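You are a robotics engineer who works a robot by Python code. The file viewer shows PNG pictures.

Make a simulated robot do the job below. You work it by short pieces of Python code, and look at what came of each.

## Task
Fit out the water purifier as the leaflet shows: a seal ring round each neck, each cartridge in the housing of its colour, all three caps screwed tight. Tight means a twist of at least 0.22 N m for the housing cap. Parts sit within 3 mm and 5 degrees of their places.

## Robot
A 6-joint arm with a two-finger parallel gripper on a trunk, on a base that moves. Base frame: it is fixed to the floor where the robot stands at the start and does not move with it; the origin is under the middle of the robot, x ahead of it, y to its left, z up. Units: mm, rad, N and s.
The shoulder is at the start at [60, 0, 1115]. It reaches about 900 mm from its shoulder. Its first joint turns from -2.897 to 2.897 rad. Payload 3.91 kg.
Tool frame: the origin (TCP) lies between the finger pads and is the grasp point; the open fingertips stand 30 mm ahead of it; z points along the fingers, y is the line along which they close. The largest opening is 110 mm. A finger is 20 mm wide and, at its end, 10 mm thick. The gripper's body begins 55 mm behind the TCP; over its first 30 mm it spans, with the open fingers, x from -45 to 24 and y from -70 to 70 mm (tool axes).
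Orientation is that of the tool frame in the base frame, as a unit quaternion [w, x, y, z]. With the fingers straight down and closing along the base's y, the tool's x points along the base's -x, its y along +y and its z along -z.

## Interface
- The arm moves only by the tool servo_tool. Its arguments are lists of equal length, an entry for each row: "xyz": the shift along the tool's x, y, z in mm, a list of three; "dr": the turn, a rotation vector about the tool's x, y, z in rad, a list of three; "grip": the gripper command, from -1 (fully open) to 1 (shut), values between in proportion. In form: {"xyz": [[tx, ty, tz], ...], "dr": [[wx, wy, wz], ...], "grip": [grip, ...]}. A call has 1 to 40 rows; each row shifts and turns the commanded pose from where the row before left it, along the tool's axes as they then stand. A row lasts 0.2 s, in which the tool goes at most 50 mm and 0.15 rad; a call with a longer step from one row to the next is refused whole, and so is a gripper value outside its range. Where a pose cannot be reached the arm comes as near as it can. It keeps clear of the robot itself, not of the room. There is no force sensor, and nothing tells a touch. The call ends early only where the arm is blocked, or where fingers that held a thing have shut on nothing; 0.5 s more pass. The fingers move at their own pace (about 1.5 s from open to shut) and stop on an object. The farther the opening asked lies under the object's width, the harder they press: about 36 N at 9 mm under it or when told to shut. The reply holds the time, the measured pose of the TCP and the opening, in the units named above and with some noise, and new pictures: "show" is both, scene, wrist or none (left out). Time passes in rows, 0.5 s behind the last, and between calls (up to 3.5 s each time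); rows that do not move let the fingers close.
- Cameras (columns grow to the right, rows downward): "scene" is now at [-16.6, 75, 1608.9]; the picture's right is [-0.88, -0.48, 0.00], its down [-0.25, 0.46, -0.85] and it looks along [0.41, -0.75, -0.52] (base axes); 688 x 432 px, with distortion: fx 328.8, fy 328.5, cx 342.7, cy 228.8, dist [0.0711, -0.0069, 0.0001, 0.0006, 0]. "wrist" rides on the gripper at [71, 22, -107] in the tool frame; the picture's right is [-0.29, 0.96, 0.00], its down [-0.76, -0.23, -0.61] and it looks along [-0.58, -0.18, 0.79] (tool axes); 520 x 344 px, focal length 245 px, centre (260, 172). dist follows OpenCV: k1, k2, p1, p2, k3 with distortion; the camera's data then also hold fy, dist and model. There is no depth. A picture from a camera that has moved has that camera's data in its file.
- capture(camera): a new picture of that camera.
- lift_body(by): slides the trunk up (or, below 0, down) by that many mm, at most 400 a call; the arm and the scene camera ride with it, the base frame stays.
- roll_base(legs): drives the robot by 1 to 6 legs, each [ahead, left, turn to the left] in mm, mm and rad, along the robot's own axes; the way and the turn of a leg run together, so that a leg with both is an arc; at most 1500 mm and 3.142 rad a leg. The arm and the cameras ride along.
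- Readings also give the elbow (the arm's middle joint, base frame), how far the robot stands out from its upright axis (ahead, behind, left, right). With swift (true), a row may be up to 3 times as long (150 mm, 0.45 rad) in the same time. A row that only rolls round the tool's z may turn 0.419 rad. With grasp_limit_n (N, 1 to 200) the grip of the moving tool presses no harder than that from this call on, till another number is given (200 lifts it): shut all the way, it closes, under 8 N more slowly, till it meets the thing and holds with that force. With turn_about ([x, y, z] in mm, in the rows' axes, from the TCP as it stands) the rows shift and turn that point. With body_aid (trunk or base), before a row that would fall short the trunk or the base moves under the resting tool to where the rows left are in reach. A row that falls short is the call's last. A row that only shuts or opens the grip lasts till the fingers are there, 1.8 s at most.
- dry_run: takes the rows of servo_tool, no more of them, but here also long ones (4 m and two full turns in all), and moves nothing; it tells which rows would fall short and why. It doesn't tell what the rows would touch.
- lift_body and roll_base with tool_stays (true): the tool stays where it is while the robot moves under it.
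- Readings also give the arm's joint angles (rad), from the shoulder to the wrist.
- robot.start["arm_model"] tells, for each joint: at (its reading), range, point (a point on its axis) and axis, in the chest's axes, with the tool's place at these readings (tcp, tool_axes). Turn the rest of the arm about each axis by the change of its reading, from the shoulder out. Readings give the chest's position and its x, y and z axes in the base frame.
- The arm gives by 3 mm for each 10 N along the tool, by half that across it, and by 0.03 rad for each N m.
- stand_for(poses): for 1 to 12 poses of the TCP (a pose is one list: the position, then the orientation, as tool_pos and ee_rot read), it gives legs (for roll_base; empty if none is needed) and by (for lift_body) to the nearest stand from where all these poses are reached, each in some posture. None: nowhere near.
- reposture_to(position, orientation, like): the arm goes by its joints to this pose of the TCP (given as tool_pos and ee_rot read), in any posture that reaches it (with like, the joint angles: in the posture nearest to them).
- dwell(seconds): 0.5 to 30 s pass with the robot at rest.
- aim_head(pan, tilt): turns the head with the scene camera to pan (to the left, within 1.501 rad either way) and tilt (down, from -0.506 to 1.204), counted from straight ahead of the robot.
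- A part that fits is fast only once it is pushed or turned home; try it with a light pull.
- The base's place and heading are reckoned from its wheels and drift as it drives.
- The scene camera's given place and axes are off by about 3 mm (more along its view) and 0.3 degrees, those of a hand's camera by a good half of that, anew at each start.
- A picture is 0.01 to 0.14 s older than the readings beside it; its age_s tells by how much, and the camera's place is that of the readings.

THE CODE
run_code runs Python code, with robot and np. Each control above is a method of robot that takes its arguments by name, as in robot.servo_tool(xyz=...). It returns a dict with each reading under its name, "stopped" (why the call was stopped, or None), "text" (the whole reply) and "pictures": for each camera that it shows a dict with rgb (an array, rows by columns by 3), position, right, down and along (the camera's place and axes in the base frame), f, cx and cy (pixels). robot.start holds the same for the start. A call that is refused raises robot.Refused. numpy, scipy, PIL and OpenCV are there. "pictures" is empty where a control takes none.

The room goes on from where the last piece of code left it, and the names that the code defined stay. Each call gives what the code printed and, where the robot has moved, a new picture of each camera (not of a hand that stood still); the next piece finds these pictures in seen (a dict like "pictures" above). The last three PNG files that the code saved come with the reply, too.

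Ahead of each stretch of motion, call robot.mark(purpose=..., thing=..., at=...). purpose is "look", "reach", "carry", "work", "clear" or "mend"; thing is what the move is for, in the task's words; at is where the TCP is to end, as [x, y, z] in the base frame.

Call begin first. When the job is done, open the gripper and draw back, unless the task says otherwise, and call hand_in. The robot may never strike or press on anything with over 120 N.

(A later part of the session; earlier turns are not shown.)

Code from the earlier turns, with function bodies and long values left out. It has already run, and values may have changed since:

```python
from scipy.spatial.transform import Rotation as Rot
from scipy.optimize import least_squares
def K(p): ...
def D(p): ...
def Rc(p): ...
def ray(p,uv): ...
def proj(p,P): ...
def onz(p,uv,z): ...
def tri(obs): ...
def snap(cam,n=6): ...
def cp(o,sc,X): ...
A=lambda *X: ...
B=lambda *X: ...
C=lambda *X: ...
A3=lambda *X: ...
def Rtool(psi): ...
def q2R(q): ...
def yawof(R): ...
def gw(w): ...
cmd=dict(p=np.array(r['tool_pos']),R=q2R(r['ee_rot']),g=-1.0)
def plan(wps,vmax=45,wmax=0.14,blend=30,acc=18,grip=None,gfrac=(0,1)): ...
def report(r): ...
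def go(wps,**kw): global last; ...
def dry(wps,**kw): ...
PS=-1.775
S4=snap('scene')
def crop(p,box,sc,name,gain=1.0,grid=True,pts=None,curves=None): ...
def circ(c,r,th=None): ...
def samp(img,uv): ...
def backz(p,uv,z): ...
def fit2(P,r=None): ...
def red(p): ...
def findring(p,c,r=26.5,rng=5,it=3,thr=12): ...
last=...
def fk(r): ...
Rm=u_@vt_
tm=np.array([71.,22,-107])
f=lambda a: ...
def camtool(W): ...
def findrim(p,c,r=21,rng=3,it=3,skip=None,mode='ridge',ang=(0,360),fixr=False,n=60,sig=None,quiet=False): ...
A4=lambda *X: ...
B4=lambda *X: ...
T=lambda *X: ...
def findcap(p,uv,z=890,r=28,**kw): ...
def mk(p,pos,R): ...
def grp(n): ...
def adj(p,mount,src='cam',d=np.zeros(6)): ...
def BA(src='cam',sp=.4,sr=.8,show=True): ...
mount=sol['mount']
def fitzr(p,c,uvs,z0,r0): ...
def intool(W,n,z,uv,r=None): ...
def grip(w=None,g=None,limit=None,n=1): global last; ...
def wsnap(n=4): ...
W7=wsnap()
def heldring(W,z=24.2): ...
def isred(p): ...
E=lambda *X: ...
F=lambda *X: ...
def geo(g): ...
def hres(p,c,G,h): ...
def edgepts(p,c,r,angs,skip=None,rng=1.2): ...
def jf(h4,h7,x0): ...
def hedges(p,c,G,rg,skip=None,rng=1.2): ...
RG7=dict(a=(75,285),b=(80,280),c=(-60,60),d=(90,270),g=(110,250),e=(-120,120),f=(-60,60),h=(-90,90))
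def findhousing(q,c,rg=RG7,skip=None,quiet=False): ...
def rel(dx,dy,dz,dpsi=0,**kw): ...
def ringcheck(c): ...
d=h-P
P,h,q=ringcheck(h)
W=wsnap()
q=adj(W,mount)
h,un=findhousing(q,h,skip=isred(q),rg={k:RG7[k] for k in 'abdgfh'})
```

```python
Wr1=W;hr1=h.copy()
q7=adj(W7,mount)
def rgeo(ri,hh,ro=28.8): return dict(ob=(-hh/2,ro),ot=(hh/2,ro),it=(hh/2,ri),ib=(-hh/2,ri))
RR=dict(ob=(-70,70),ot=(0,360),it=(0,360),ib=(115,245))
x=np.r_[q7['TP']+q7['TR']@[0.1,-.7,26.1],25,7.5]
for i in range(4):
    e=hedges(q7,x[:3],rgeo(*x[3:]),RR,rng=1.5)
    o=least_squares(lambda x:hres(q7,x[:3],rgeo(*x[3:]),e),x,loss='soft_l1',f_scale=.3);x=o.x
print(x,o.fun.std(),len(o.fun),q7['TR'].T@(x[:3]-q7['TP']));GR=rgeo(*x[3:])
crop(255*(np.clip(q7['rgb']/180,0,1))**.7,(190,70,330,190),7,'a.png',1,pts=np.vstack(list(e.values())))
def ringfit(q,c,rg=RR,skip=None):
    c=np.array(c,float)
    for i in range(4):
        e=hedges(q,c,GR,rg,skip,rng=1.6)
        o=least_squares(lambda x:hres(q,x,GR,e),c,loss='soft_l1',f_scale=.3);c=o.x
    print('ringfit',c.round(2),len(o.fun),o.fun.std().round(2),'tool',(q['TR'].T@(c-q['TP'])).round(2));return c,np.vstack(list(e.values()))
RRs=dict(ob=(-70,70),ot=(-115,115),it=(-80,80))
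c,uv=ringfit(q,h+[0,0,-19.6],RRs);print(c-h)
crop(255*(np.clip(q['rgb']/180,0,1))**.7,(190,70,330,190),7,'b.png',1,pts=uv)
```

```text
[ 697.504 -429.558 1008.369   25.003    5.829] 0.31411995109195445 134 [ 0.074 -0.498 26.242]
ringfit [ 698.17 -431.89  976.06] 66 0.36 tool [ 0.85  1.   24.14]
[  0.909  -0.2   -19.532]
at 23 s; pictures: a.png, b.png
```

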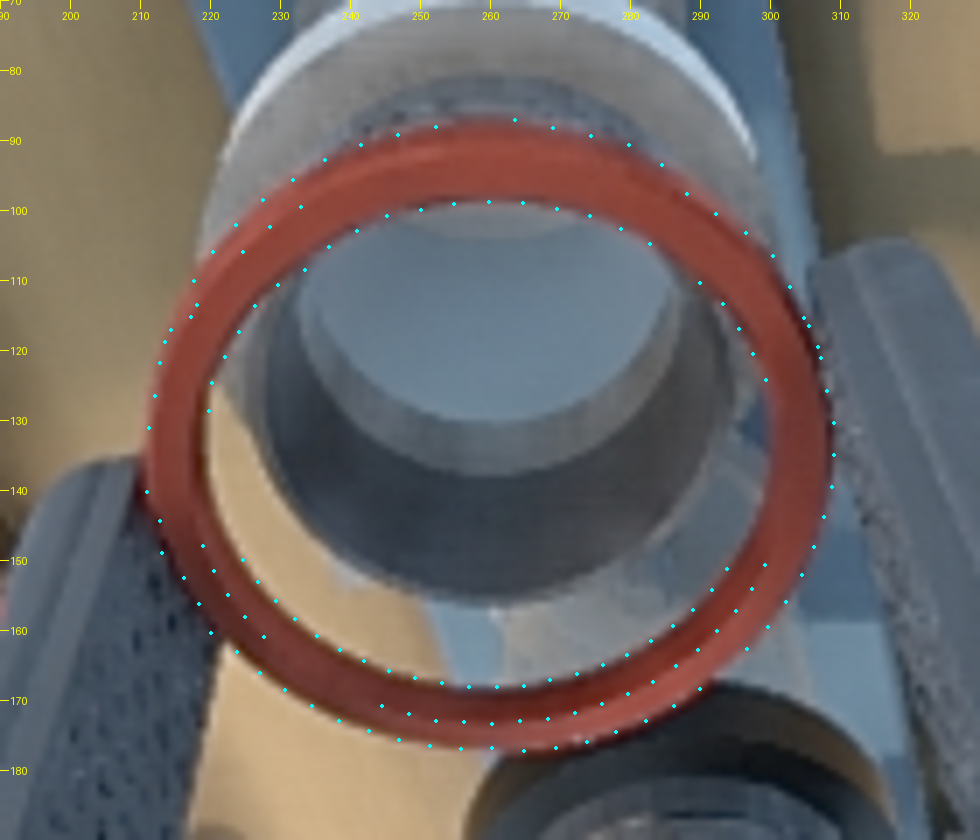

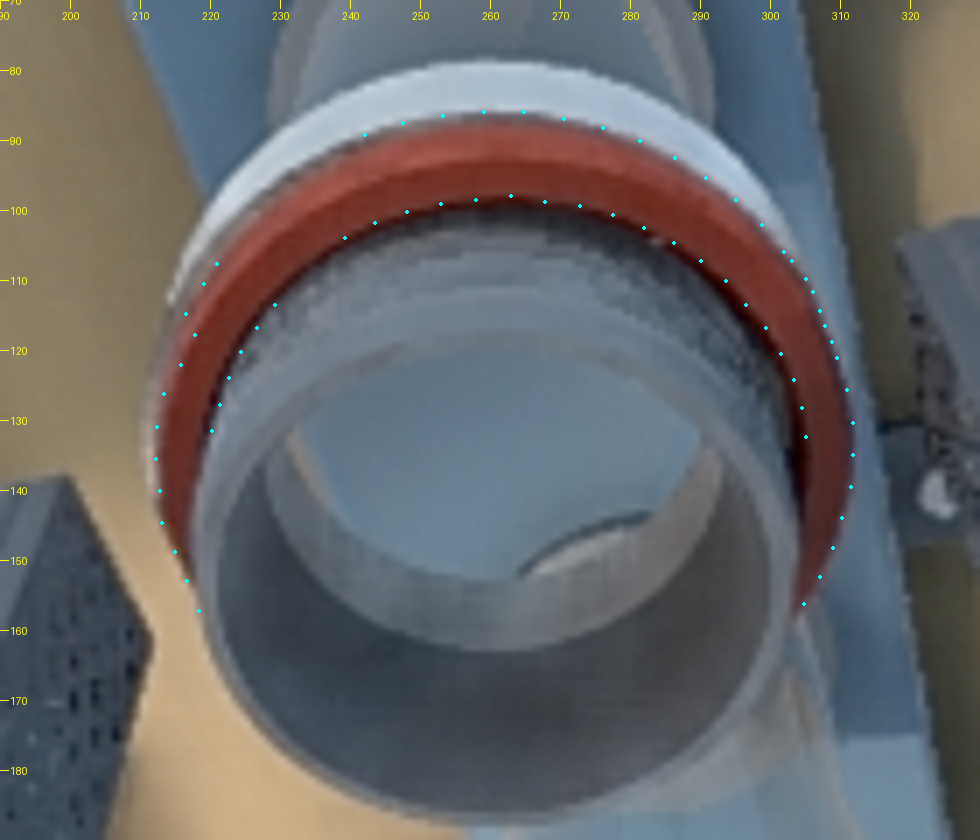

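```python
def adj(p,mount,src='fk',d=np.zeros(6)):
    tp,tR=camtool(p)
    if src=='fk': tp=p['fk'][0]
    tR=Rot.from_rotvec(d[3:]/1000).as_matrix()@tR;tp=tp+d[:3]
    q=mk(p,tp+tR@(tm+mount[:3]),tR@Rot.from_rotvec(mount[3:]/1000).as_matrix()@Rm);q['TP']=tp;q['TR']=tR
    return q
sol2,cams2=BA('fk',show=1)
def heldring(W,z=27.3):
    q=adj(W,mount);c=q['TP']+q['TR']@[0,-.4,z]
    uv=findring(q,c,rng=4.5);return intool(W,'held',c[2],uv,26.88),uv
OFF=np.array([1.7,0,-1.1])
robot.mark(purpose="reach",thing="second seal ring",at=[544,-503,890])
go([(698.1,-432.1,1056,PS),(544.6,-503.3,1050,PS),(544.6,-503.3,889.8,PS)],blend=[24,70])
W=wsnap();P,uv=heldring(W)
crop(W,(130,60,400,240),5,'a.png',1.6,pts=uv);crop(snap('scene'),(220,200,400,360),6,'b.png',1.7)
```

```text
fk cost 48.614943089454705
mount [-1.14 -1.78  3.08 -3.17  2.39 -0.7 ] +- [0.3 0.4 1.  1.6 1.5 2.2]
scene [-1.17  3.27  1.76  1.21 -0.94  4.88] +- [2.7 3.2 2.8 3.9 3.6 3.6]
fing [29.22  9.06] +- [1.  0.2]
W3 [-0.18  0.34 -0.15  0.42  0.15  0.  ] +- [0.4 0.4 0.4 0.8 0.8 0.8]
W4 [ 0.05 -0.45  0.47 -0.6   0.1   0.49] +- [0.3 0.3 0.4 0.9 0.8 0.8]
W5 [-0.06 -0.12 -0.38  0.19 -0.04 -0.38] +- [0.3 0.3 0.3 0.8 0.8 0.8]
W6 [ 0.21  0.17  0.08  0.11 -0.05 -0.  ] +- [0.3 0.3 0.3 0.8 0.8 0.8]
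gcap [891.71  28.77] +- [1.3 0.1]
gneck [996.86  21.61] +- [1.2 0.1]
gring [865.5   26.46] +- [1.2 0.1]
black [ 679.05 -519.16] +- [0.5 0.6]
cap1 [ 456.25 -433.75] +- [0.6 0.5]
cap2 [ 441.08 -525.92] +- [0.6 0.7]
cap3 [ 417.67 -634.84] +- [0.6 0.7]
green [ 660.99 -607.12] +- [0.6 0.6]
ring1 [ 558.43 -429.57] +- [0.3 0.4]
ring2 [ 543.18 -502.98] +- [0.4 0.4]
ring3 [ 528.13 -576.22] +- [0.5 0.5]
white [ 697.43 -431.45] +- [0.6 0.6]
t 25.9 stop None pos [544.5, -504.1, 888.1] err [-0.1 -0.8 -1.7] roterr [-0.003  0.     0.002] w 72.2 q [-0.572, 0.812, 0.0, 1.73, -0.002, 0.6, 1.571] chest [103.0, -379.3, 1114.7]
ring [ 541.613 -505.121   27.418] n 60 rms 0.2
held world [ 542.33 -503.84  862.88] r 26.88 in tool [ 0.21 -2.28 24.73] TP [ 544.58 -504.47  887.61] TP-cmd [-0.02 -1.17 -2.19]
at 26 s; pictures: scene, wrist, a.png, b.png
```

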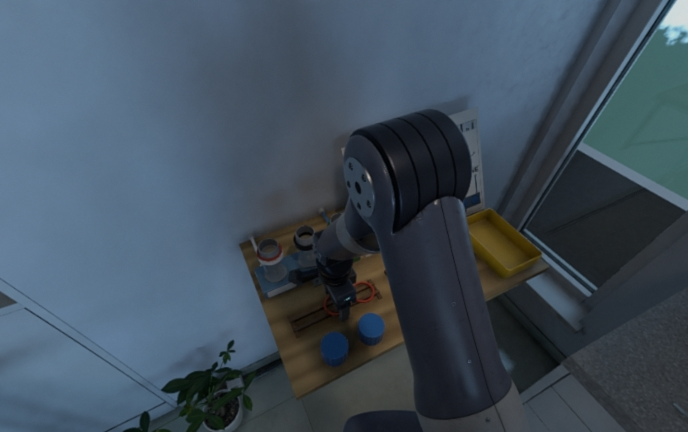

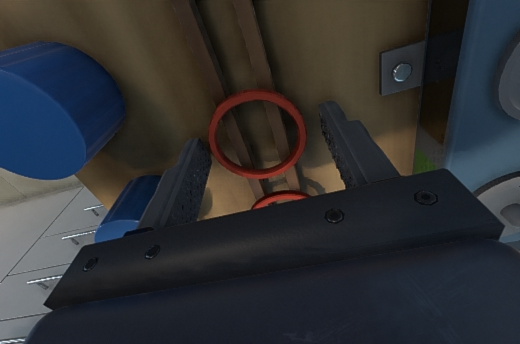

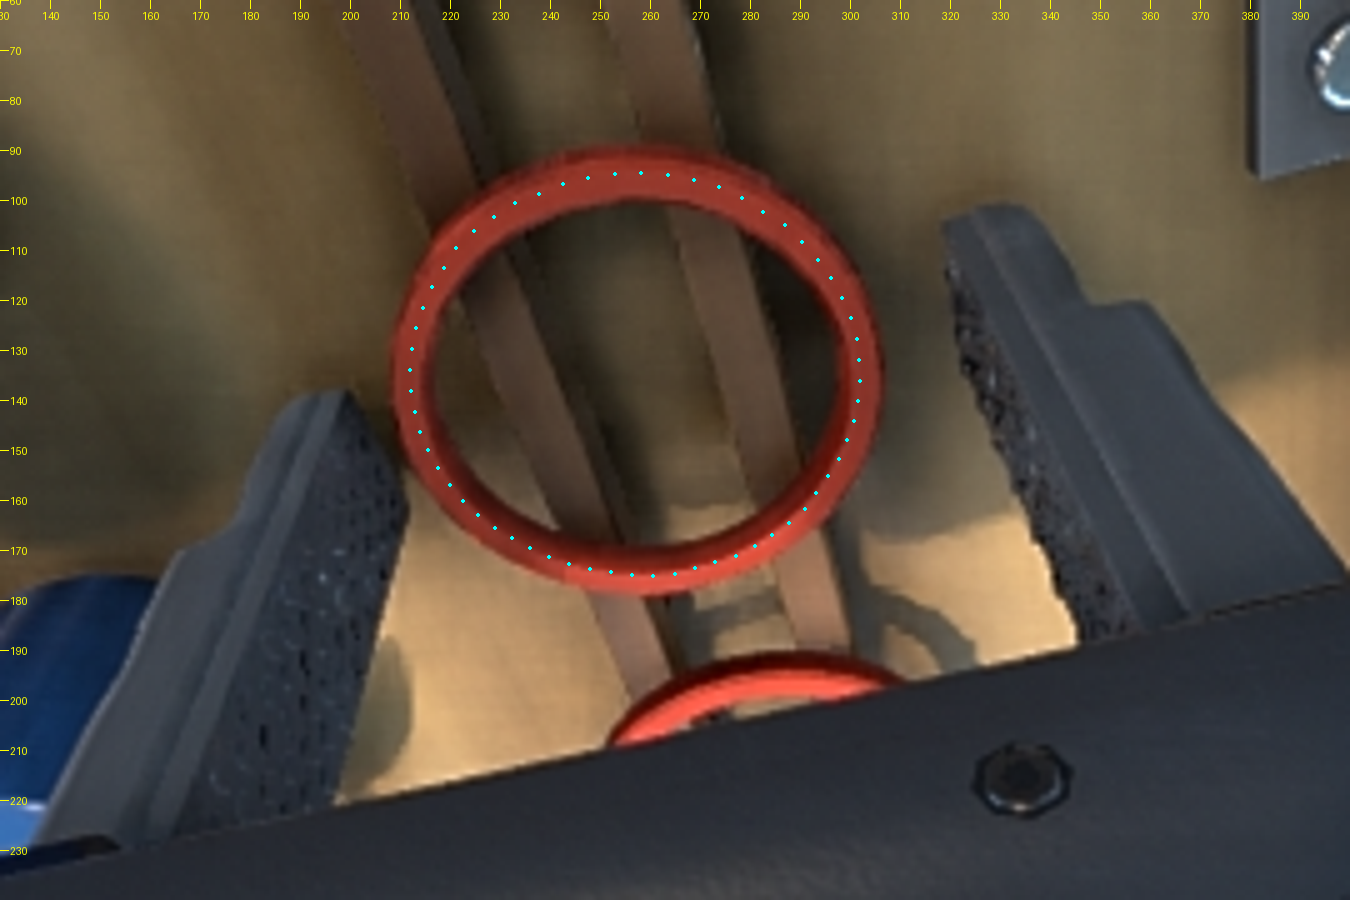

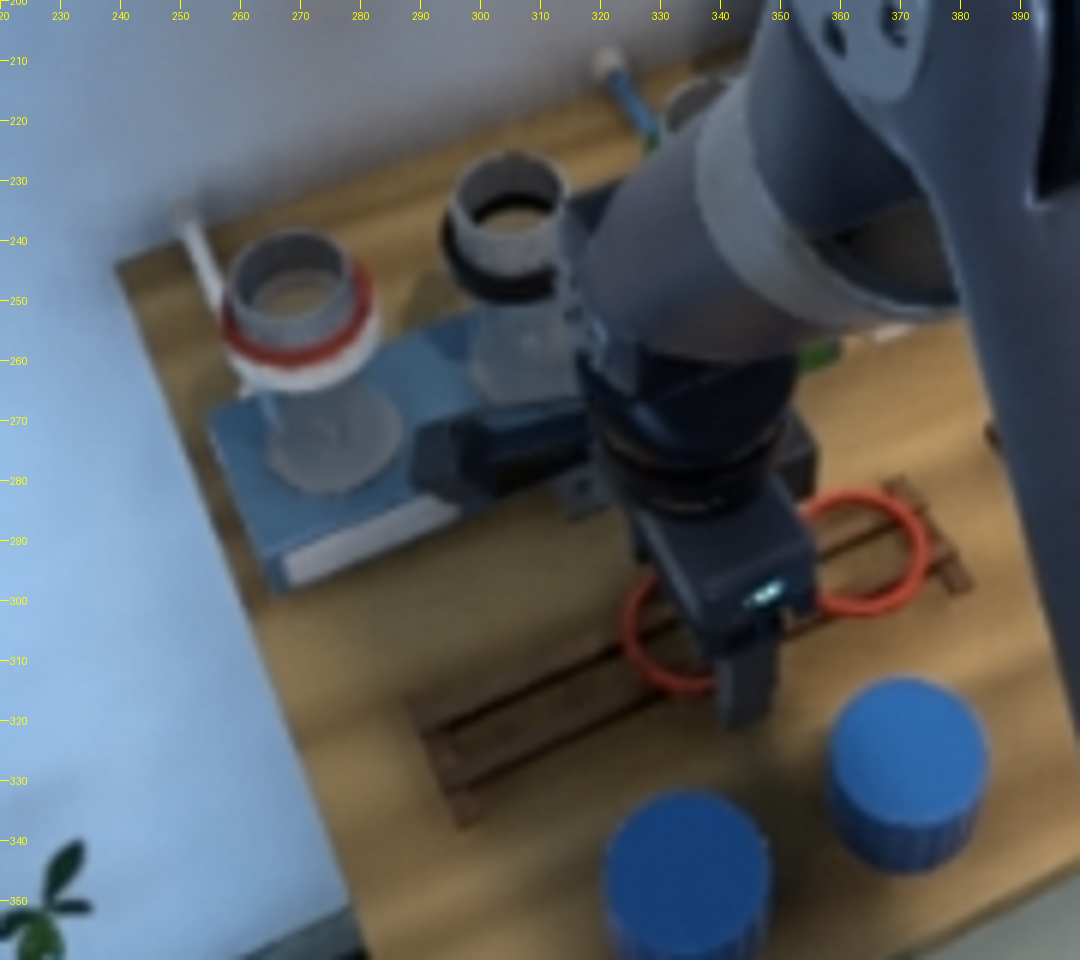

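```python
def close_at(d,limit):
    global last
    d=np.array(d,float)
    r=robot.servo_tool(xyz=[(cmd['R'].T@d).tolist(),[0,0,0]],dr=[[0,0,0]]*2,grip=[1,1],grasp_limit_n=limit)
    last=r;cmd['p']=cmd['p']+d;cmd['g']=1.;report(r);return r
r=close_at([-1.8,.5,2],12)
assert 52<r['gripper_width']<61
HS=dict(white=np.array([696.4,-430.9,996]),black=np.array([678.1,-519.0,996]),green=np.array([659.9,-607.1,996]))
robot.mark(purpose="carry",thing="second seal ring to the black housing's neck",at=[678,-519,1006])
go([(544.5,-503,1052,PS),(678.6,-519,1048,PS),(678.6,-519,1031,PS)],blend=[55,12])
P,h,q=ringcheck(HS['black'])
```

```text
t 27.1 stop None pos [543.2, -503.3, 890.5] err [ 0.4 -0.5 -1.3] roterr [-0.004  0.005  0.002] w 57.6 q [-0.572, 0.803, 0.0, 1.735, -0.005, 0.609, 1.576] chest [102.9, -379.3, 1114.7]
t 29.3 stop None pos [679.3, -515.7, 1032.3] err [0.7 3.3 1.3] roterr [-0.004  0.002  0.002] w 57.3 q [-0.602, 0.803, 0.0, 1.145, -0.002, 1.194, 1.6] chest [103.2, -379.3, 1114.7]
ring [ 678.599 -515.308   26.798] n 60 rms 0.27
held world [ 678.49 -515.51 1004.63] r 26.88 in tool [ 0.22 -0.63 27.7 ] TP [ 679.13 -515.77 1032.33] TP-cmd [0.53 3.23 1.33]
housing [ 679.36 -520.    994.78] n 137 rms 0.23 in tool [-3.97  1.15 37.56]
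neck-ring [ 0.87 -4.5  -9.85] fk [ 679.129 -515.773 1032.328]
at 29 s; pictures: scene, wrist, a.png
```

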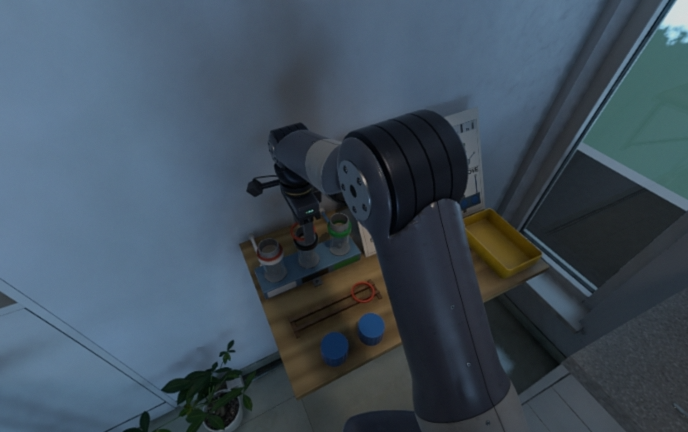

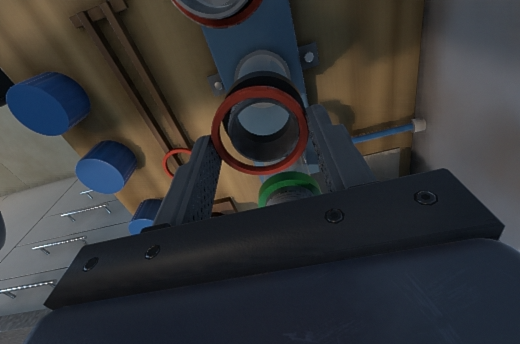

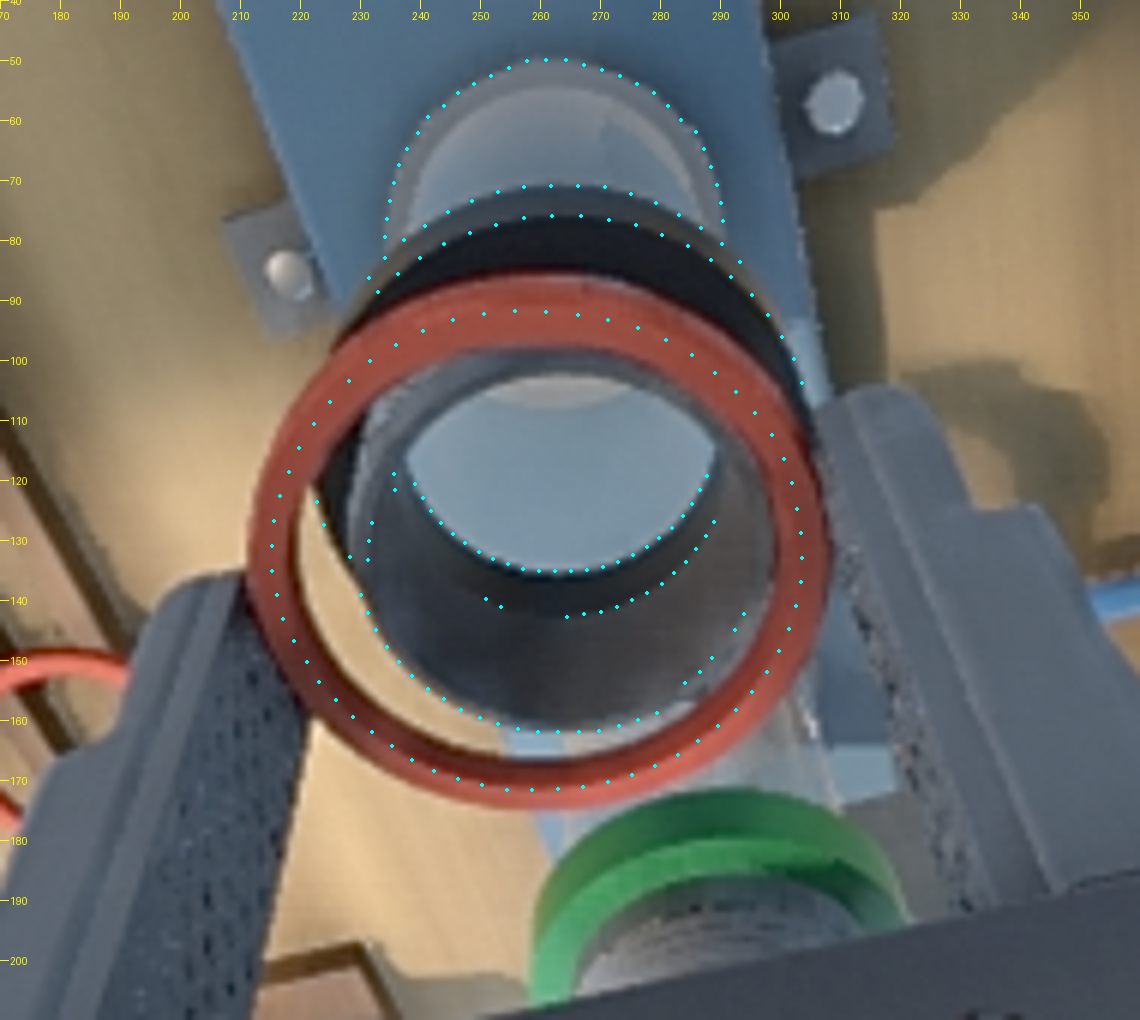

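```python
rel(.6,-2.8,-4.5)
P,h,q=ringcheck(h)
```

```text
t 29.9 stop None pos [679.0, -518.3, 1026.6] err [-0.2  3.5  0.1] roterr [-0.004  0.002  0.002] w 57.3 q [-0.595, 0.81, 0.0, 1.148, 0.0, 1.183, 1.593] chest [103.2, -379.3, 1114.7]
ring [ 678.517 -518.777   26.807] n 60 rms 0.26
held world [ 678.42 -518.95  999.92] r 26.88 in tool [ 0.17 -0.66 27.66] TP [ 679.09 -519.24 1027.58] TP-cmd [-0.11  2.56  1.08]
housing [ 679.46 -519.14  994.92] n 160 rms 0.22 in tool [ 0.19  0.4  32.65]
neck-ring [ 1.03 -0.19 -5.  ] fk [ 679.092 -519.24  1027.578]
at 30 s; pictures: scene, wrist, a.png
```

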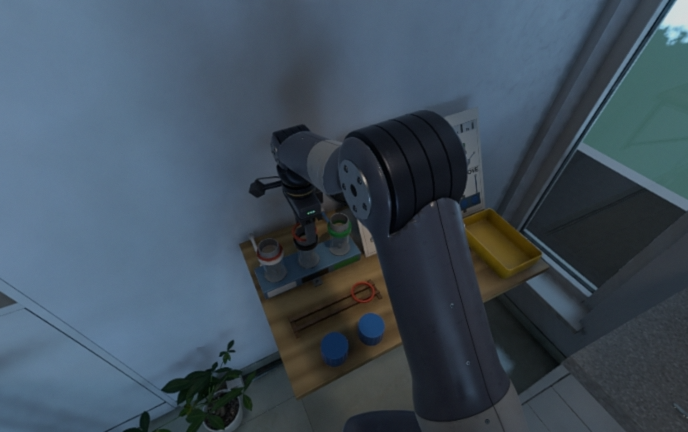

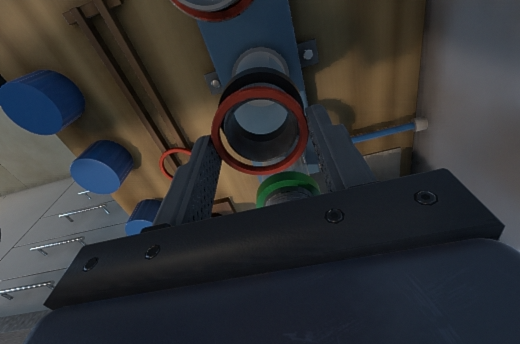

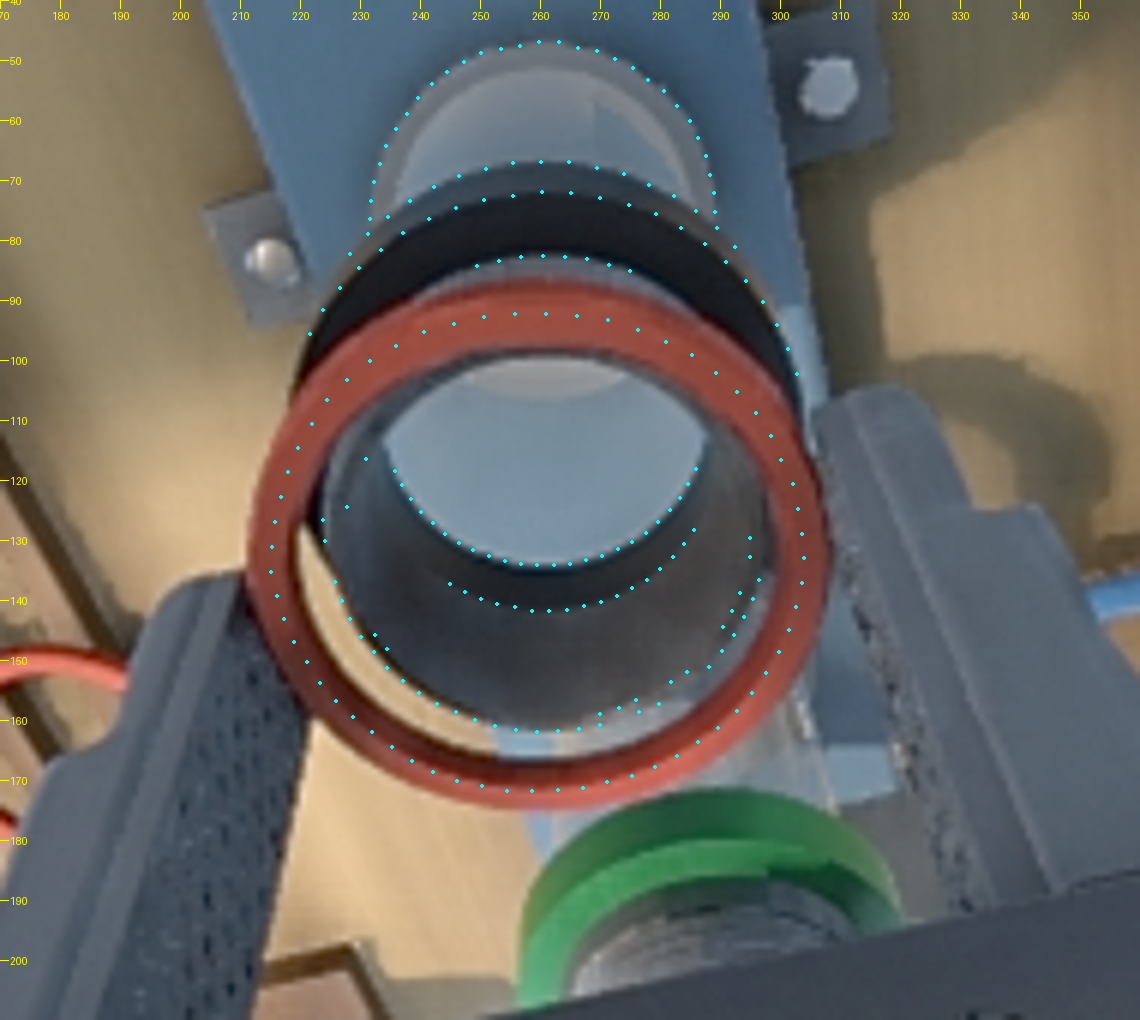

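```python
HS['black']=np.array([679.4,-519.3,995.3])
rel(.8,0,-22.4,vmax=9,acc=5)
P,h,q=ringcheck(h)
assert (q['TP'][2]-h[2])<12.5
robot.mark(purpose="clear",thing="second seal ring",at=[680,-520,1050])
grip(w=72)
def seated(h):
    W=wsnap();q=adj(W,mount);h,un=findhousing(q,h,skip=isred(q),rg={k:RG7[k] for k in 'abdgfh'})
    c,uv=ringfit(q,h+[0,0,-19.6],RRs);print('ring-neck',c-h)
    crop(255*(np.clip(q['rgb']/180,0,1))**.7,(190,50,330,200),7,'b.png',1,pts=uv);return c-h
d=seated(h)
```

```text
t 31.2 stop None pos [679.7, -521.9, 1005.6] err [-0.3 -0.1  1.5] roterr [-0.003  0.     0.002] w 57.3 q [-0.592, 0.841, 0.0, 1.166, 0.0, 1.133, 1.59] chest [103.0, -379.3, 1114.8]
ring [ 678.256 -520.82    27.675] n 30 rms 0.25
held world [ 679.19 -519.05  981.75] r 26.88 in tool [ 1.9  -0.39 23.89] TP [ 679.2  -520.95 1005.65] TP-cmd [-0.8   0.85  1.55]
housing [ 679.13 -518.79  995.7 ] n 159 rms 0.24 in tool [ 2.12 -0.51  9.94]
neck-ring [-0.06  0.26 13.95] fk [ 679.201 -520.954 1005.65 ]
t 31.8 stop None pos [679.6, -521.1, 1003.2] err [-0.4  0.7 -0.9] roterr [-0.004  0.002  0.002] w 72.1 q [-0.592, 0.845, 0.0, 1.166, -0.002, 1.133, 1.59] chest [103.2, -379.3, 1114.7]
housing [ 678.88 -518.95  994.97] n 149 rms 0.24 in tool [ 2.25 -0.44  8.27]
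ringfit [ 679.3  -518.15  976.49] 66 0.37 tool [ 3.14 -0.14 26.75]
ring-neck [  0.428   0.8   -18.488]
at 32 s; pictures: scene, wrist, a.png, b.png
```

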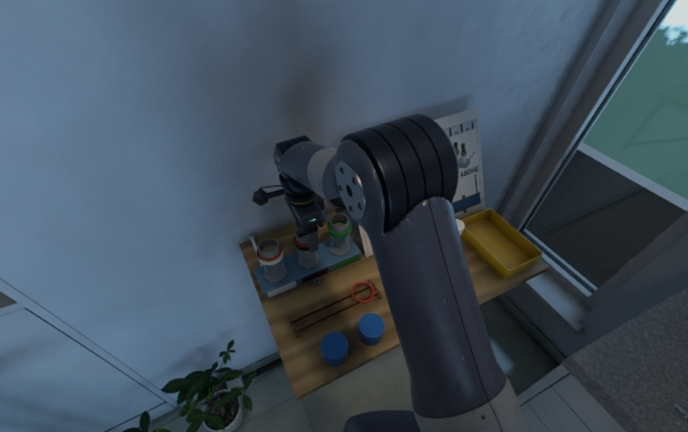

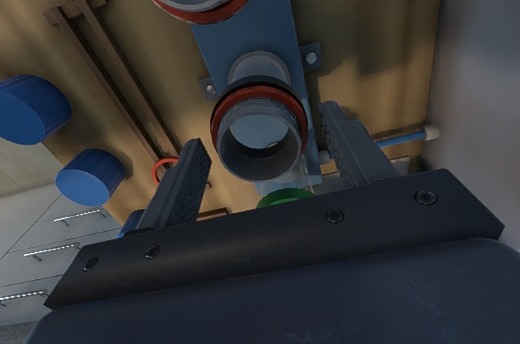

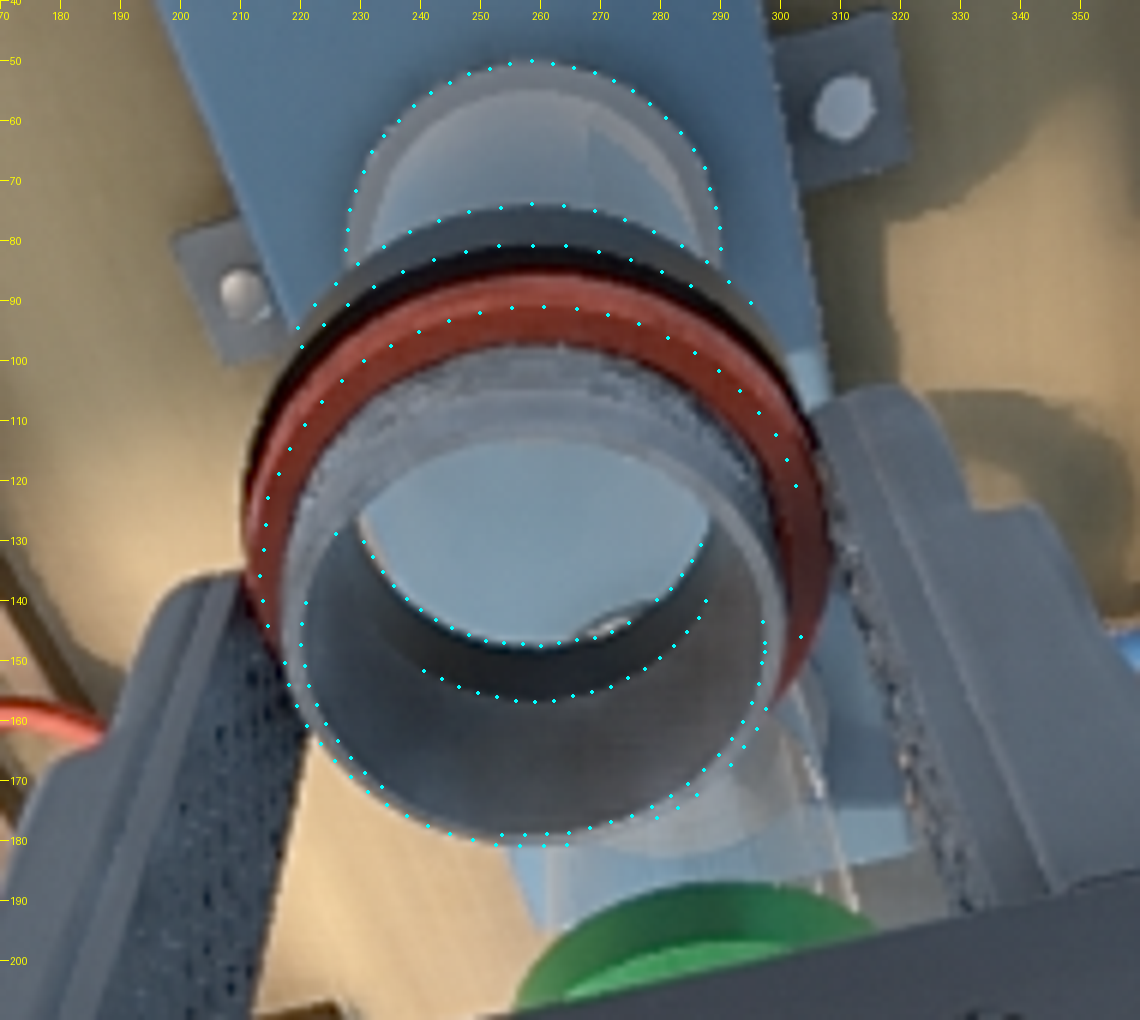

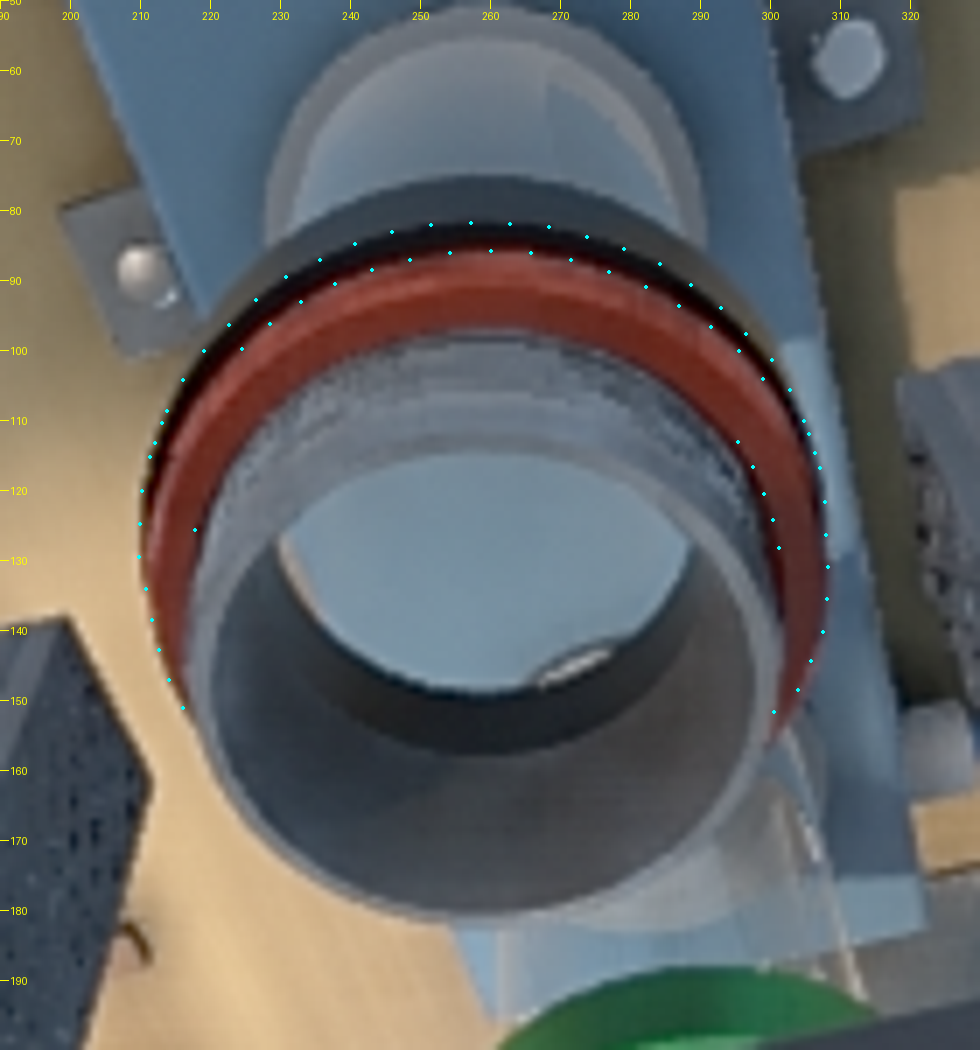

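```python
ex=np.array([np.cos(-.203),np.sin(-.203),0]);ey=np.array([-ex[1],ex[0],0])
HS['green']=np.array([661.0,-607.2,995.5])
for pp,uv in [(cams2['S3'],(341.3,147.7)),(cams2['W3'],(333.3,191.7)),(cams2['W3'],(276.6,102.9))]:
    o,d=ray(pp,uv);t=((sol2['leaf']-o)@ey)/(d@ey);X=o+t*d;print(X,(X-HS['green'])@ex,(X-HS['green'])@ey)
robot.mark(purpose="reach",thing="third seal ring",at=[527,-577,890])
go([(680,-521,1056,PS),(527.3,-577.3,1050,PS),(527.3,-577.3,891.6,PS)],blend=[24,70])
W=wsnap();P,uv=heldring(W)
crop(W,(0,0,520,344),3,'a.png',1.6,pts=uv)
```

```text
[ 755.968 -689.32  1117.068] 109.57441363846922 -61.28745821888002
[ 718.175 -681.541 1046.23 ] 70.98850242475515 -61.287458218879976
[ 610.21  -659.318  851.863] -39.24016395529353 -61.28745821887995
t 34.2 stop None pos [526.4, -576.1, 891.3] err [-0.9  1.2 -0.3] roterr [-0.004  0.002  0.002] w 72.1 q [-0.389, 0.806, 0.0, 1.717, -0.002, 0.618, 1.389] chest [102.9, -379.5, 1114.7]
ring [ 527.791 -576.293   26.451] n 56 rms 0.19
held world [ 527.23 -577.34  862.63] r 26.88 in tool [ 0.37  0.66 29.62] TP [ 526.57 -577.56  892.25] TP-cmd [-0.73 -0.26  0.65]
at 34 s; pictures: scene, wrist, a.png
```

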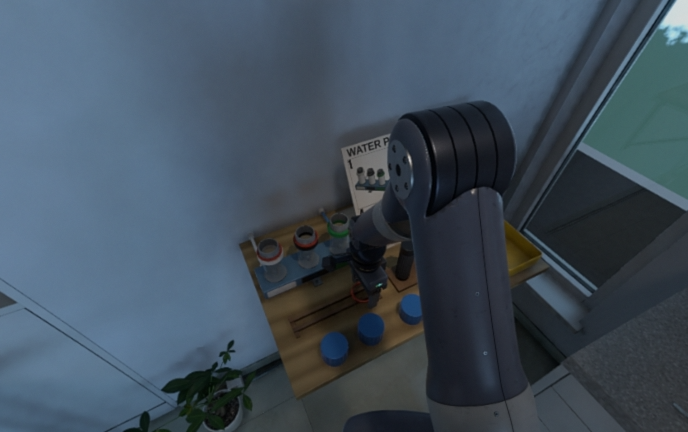

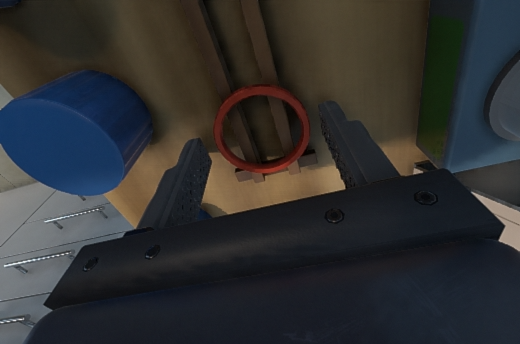

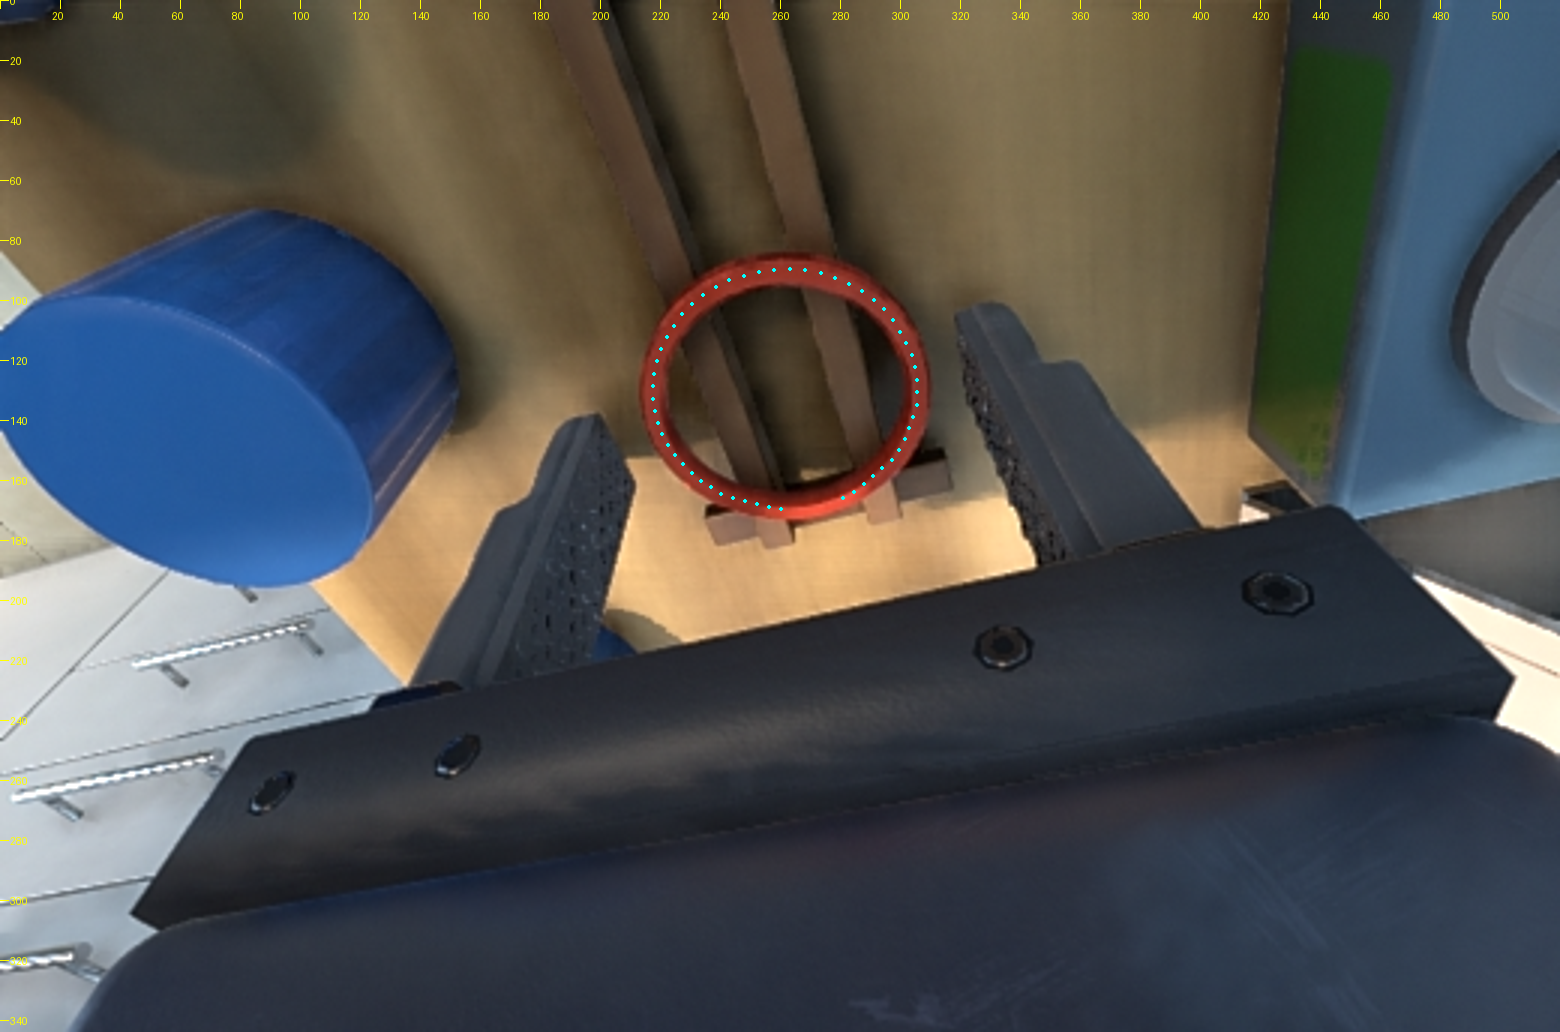

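```python
Wring3=W
r=close_at([.5,0,-1.5],12)
assert 52<r['gripper_width']<61
robot.mark(purpose="carry",thing="third seal ring to the green housing's neck",at=[661,-607,1006])
go([(529,-577,1052,PS),(661.3,-608,1048,PS),(661.3,-608,1029,PS)],blend=[55,12])
P,h,q=ringcheck(HS['green'])
crop(snap('scene'),(260,130,420,290),7,'b.png',1.7)
```

```text
t 35.1 stop None pos [526.6, -576.6, 889.9] err [-1.2  0.7 -0.2] roterr [-0.003  0.003  0.002] w 60.0 q [-0.391, 0.812, 0.0, 1.714, -0.005, 0.62, 1.393] chest [102.8, -379.5, 1114.7]
t 37.4 stop None pos [661.2, -607.1, 1029.9] err [-0.1  0.9  0.9] roterr [0.003 0.005 0.002] w 57.5 q [-0.431, 0.826, 0.0, 1.115, 0.002, 1.204, 1.428] chest [103.1, -379.5, 1114.7]
ring [ 661.081 -606.536   26.7  ] n 58 rms 0.21
held world [ 660.84 -606.96 1000.66] r 26.88 in tool [-0.17 -0.77 28.18] TP [ 661.77 -607.   1028.84] TP-cmd [ 0.47  1.   -0.16]
housing [ 661.27 -607.63  994.6 ] n 150 rms 0.24 in tool [-0.74 -0.18 34.23]
neck-ring [ 0.43 -0.67 -6.05] fk [ 661.766 -607.003 1028.835]
at 37 s; pictures: scene, wrist, a.png, b.png
```

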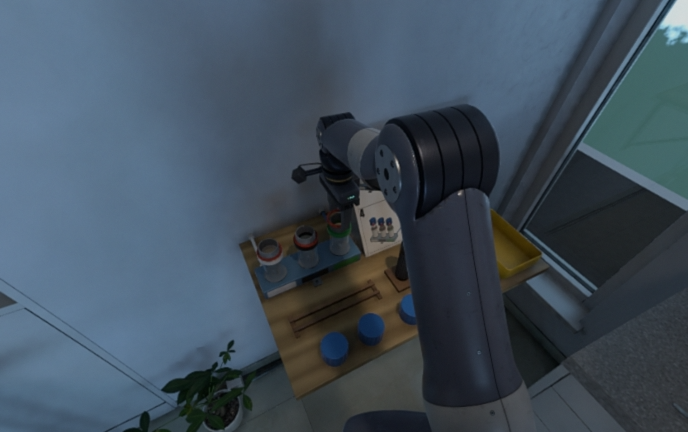

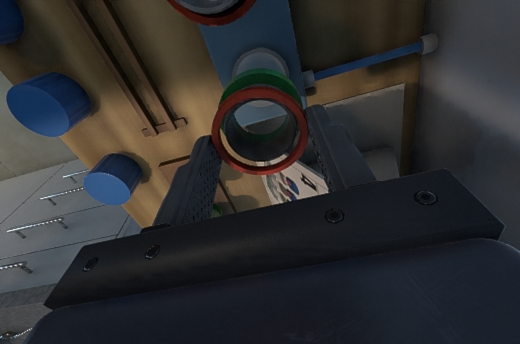

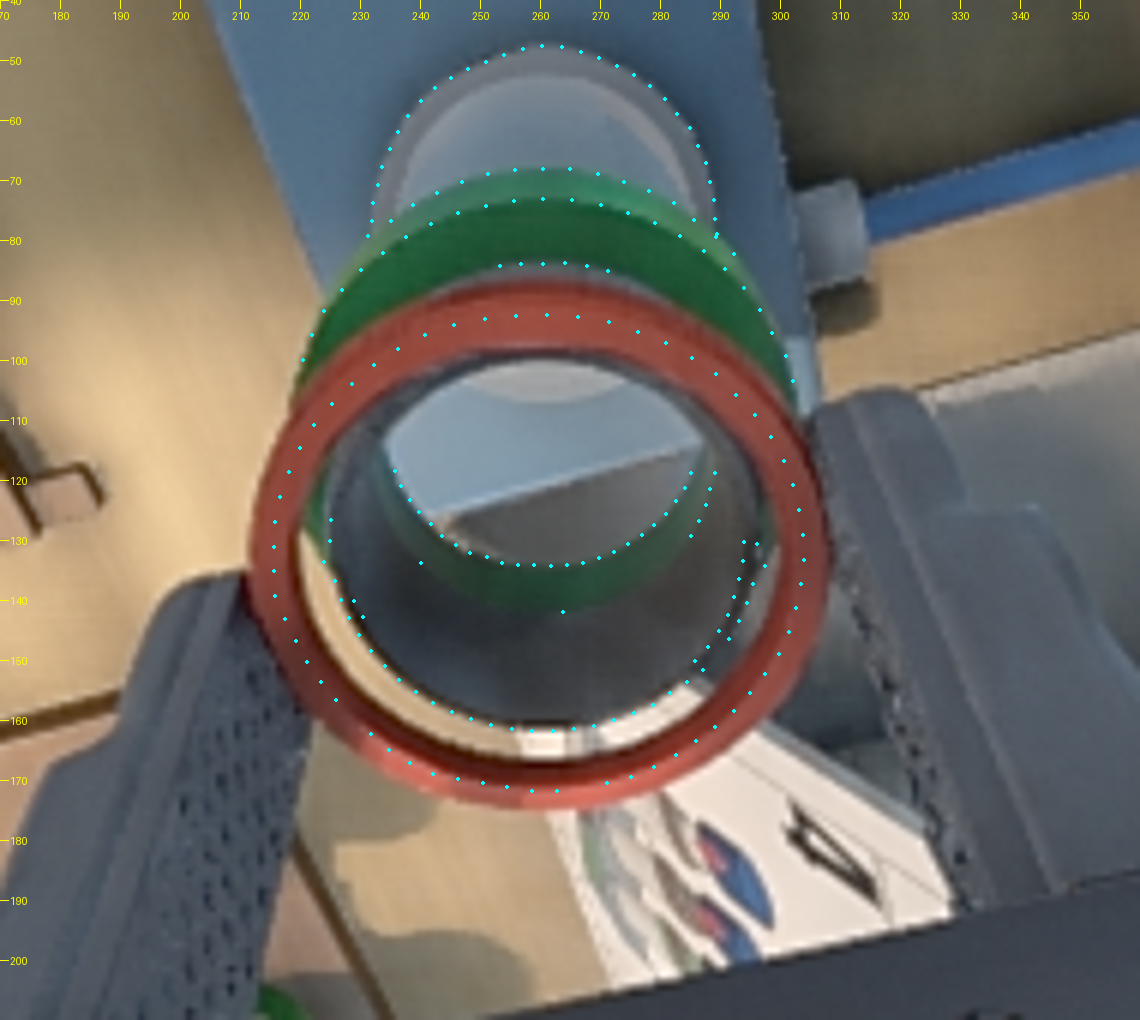

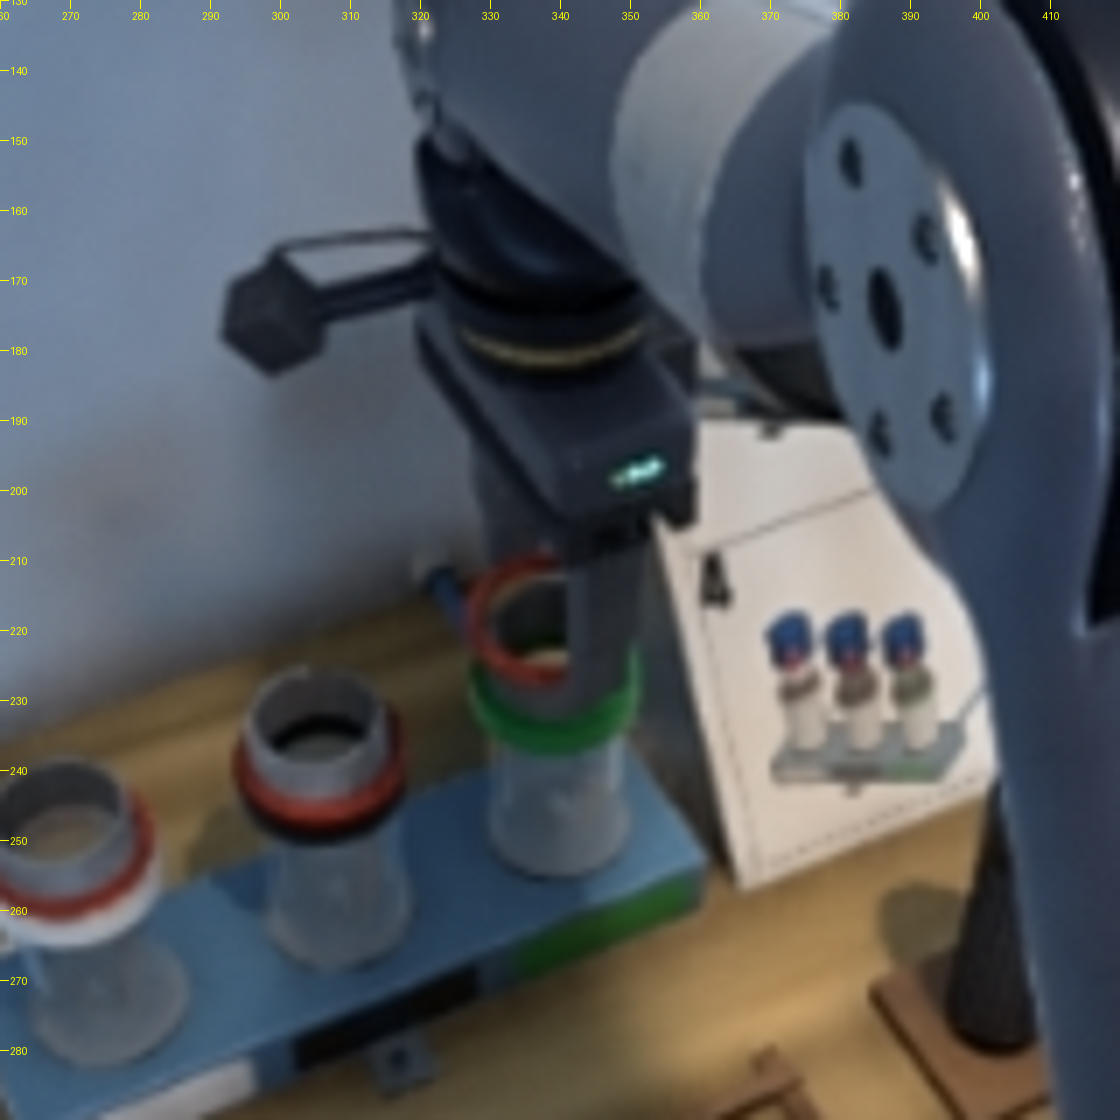

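```python
HS['green']=np.array([661.2,-607.4,995.2])
rel(.5,0,-23.3,vmax=9,acc=5)
P,h,q=ringcheck(h)
assert (q['TP'][2]-h[2])<12.5
robot.mark(purpose="clear",thing="third seal ring",at=[661,-608,1050])
grip(w=70)
d=seated(h)
c3=cams2['W3'];cS=cams2['S3'];H8=lambda *X:cp((340,140),8,X)
for n,a,b in [('blk',H8(552,838),C(441,841)),('grn',H8(745,757),C(286,1042))]:
    X,e=tri([(cS,a),(c3,b)]);print(n,X,e)
    findrim(c3,X,r=17,mode='edge')
print('white',onz(cS,H8(931,677),X[2]))
print('bottom',fitzr(c3,tri([(cS,H8(552,838)),(c3,C(441,841))])[0][:2],[C(507,581),C(450,615),C(573,650),C(555,603)],860,17))
crop(S4,(400,110,490,170),12,'c.png',1.7)
```

```text
t 38.7 stop None pos [661.5, -607.5, 1004.2] err [-0.3  0.5 -1.5] roterr [0.003 0.003 0.002] w 57.5 q [-0.431, 0.853, 0.0, 1.141, 0.002, 1.148, 1.428] chest [103.1, -379.5, 1114.7]
ring [ 660.562 -606.724   27.112] n 29 rms 0.21
held world [ 660.76 -606.36  979.33] r 26.88 in tool [ 0.31 -0.45 26.87] TP [ 661.22 -606.82 1006.2 ] TP-cmd [-0.58  1.18  0.5 ]
housing [ 661.44 -607.25  996.2 ] n 157 rms 0.28 in tool [-0.4   0.34  9.99]
neck-ring [ 0.67 -0.89 16.88] fk [ 661.219 -606.817 1006.195]
t 39.3 stop None pos [663.3, -607.0, 1005.4] err [ 1.5  1.  -0.3] roterr [0.002 0.007 0.002] w 70.6 q [-0.431, 0.857, 0.0, 1.134, 0.0, 1.152, 1.429] chest [103.1, -379.5, 1114.7]
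housing [ 661.1  -608.1   995.89] n 138 rms 0.25 in tool [-0.73 -1.07 10.17]
ringfit [ 661.44 -607.22  976.5 ] 75 0.32 tool [ 0.19 -0.82 29.56]
ring-neck [  0.337   0.882 -19.39 ]
blk [ 503.104 -686.912  991.581] [array([-0.1,  0.1]), array([-0.2,  0.2])]
rim [ 503.545 -688.005   18.663] n 52 rms 0.59
grn [ 490.395 -755.087  989.208] [array([-0.1,  0.1]), array([-0.1,  0.2])]
rim [ 490.062 -755.996   18.973] n 53 rms 0.43
white [ 477.177 -823.395  989.208]
bottom (array([865.621,  17.697]), array([-0.2, -0.1,  0.1,  0.2]))
at 39 s; pictures: scene, wrist, a.png, b.png, c.png
```

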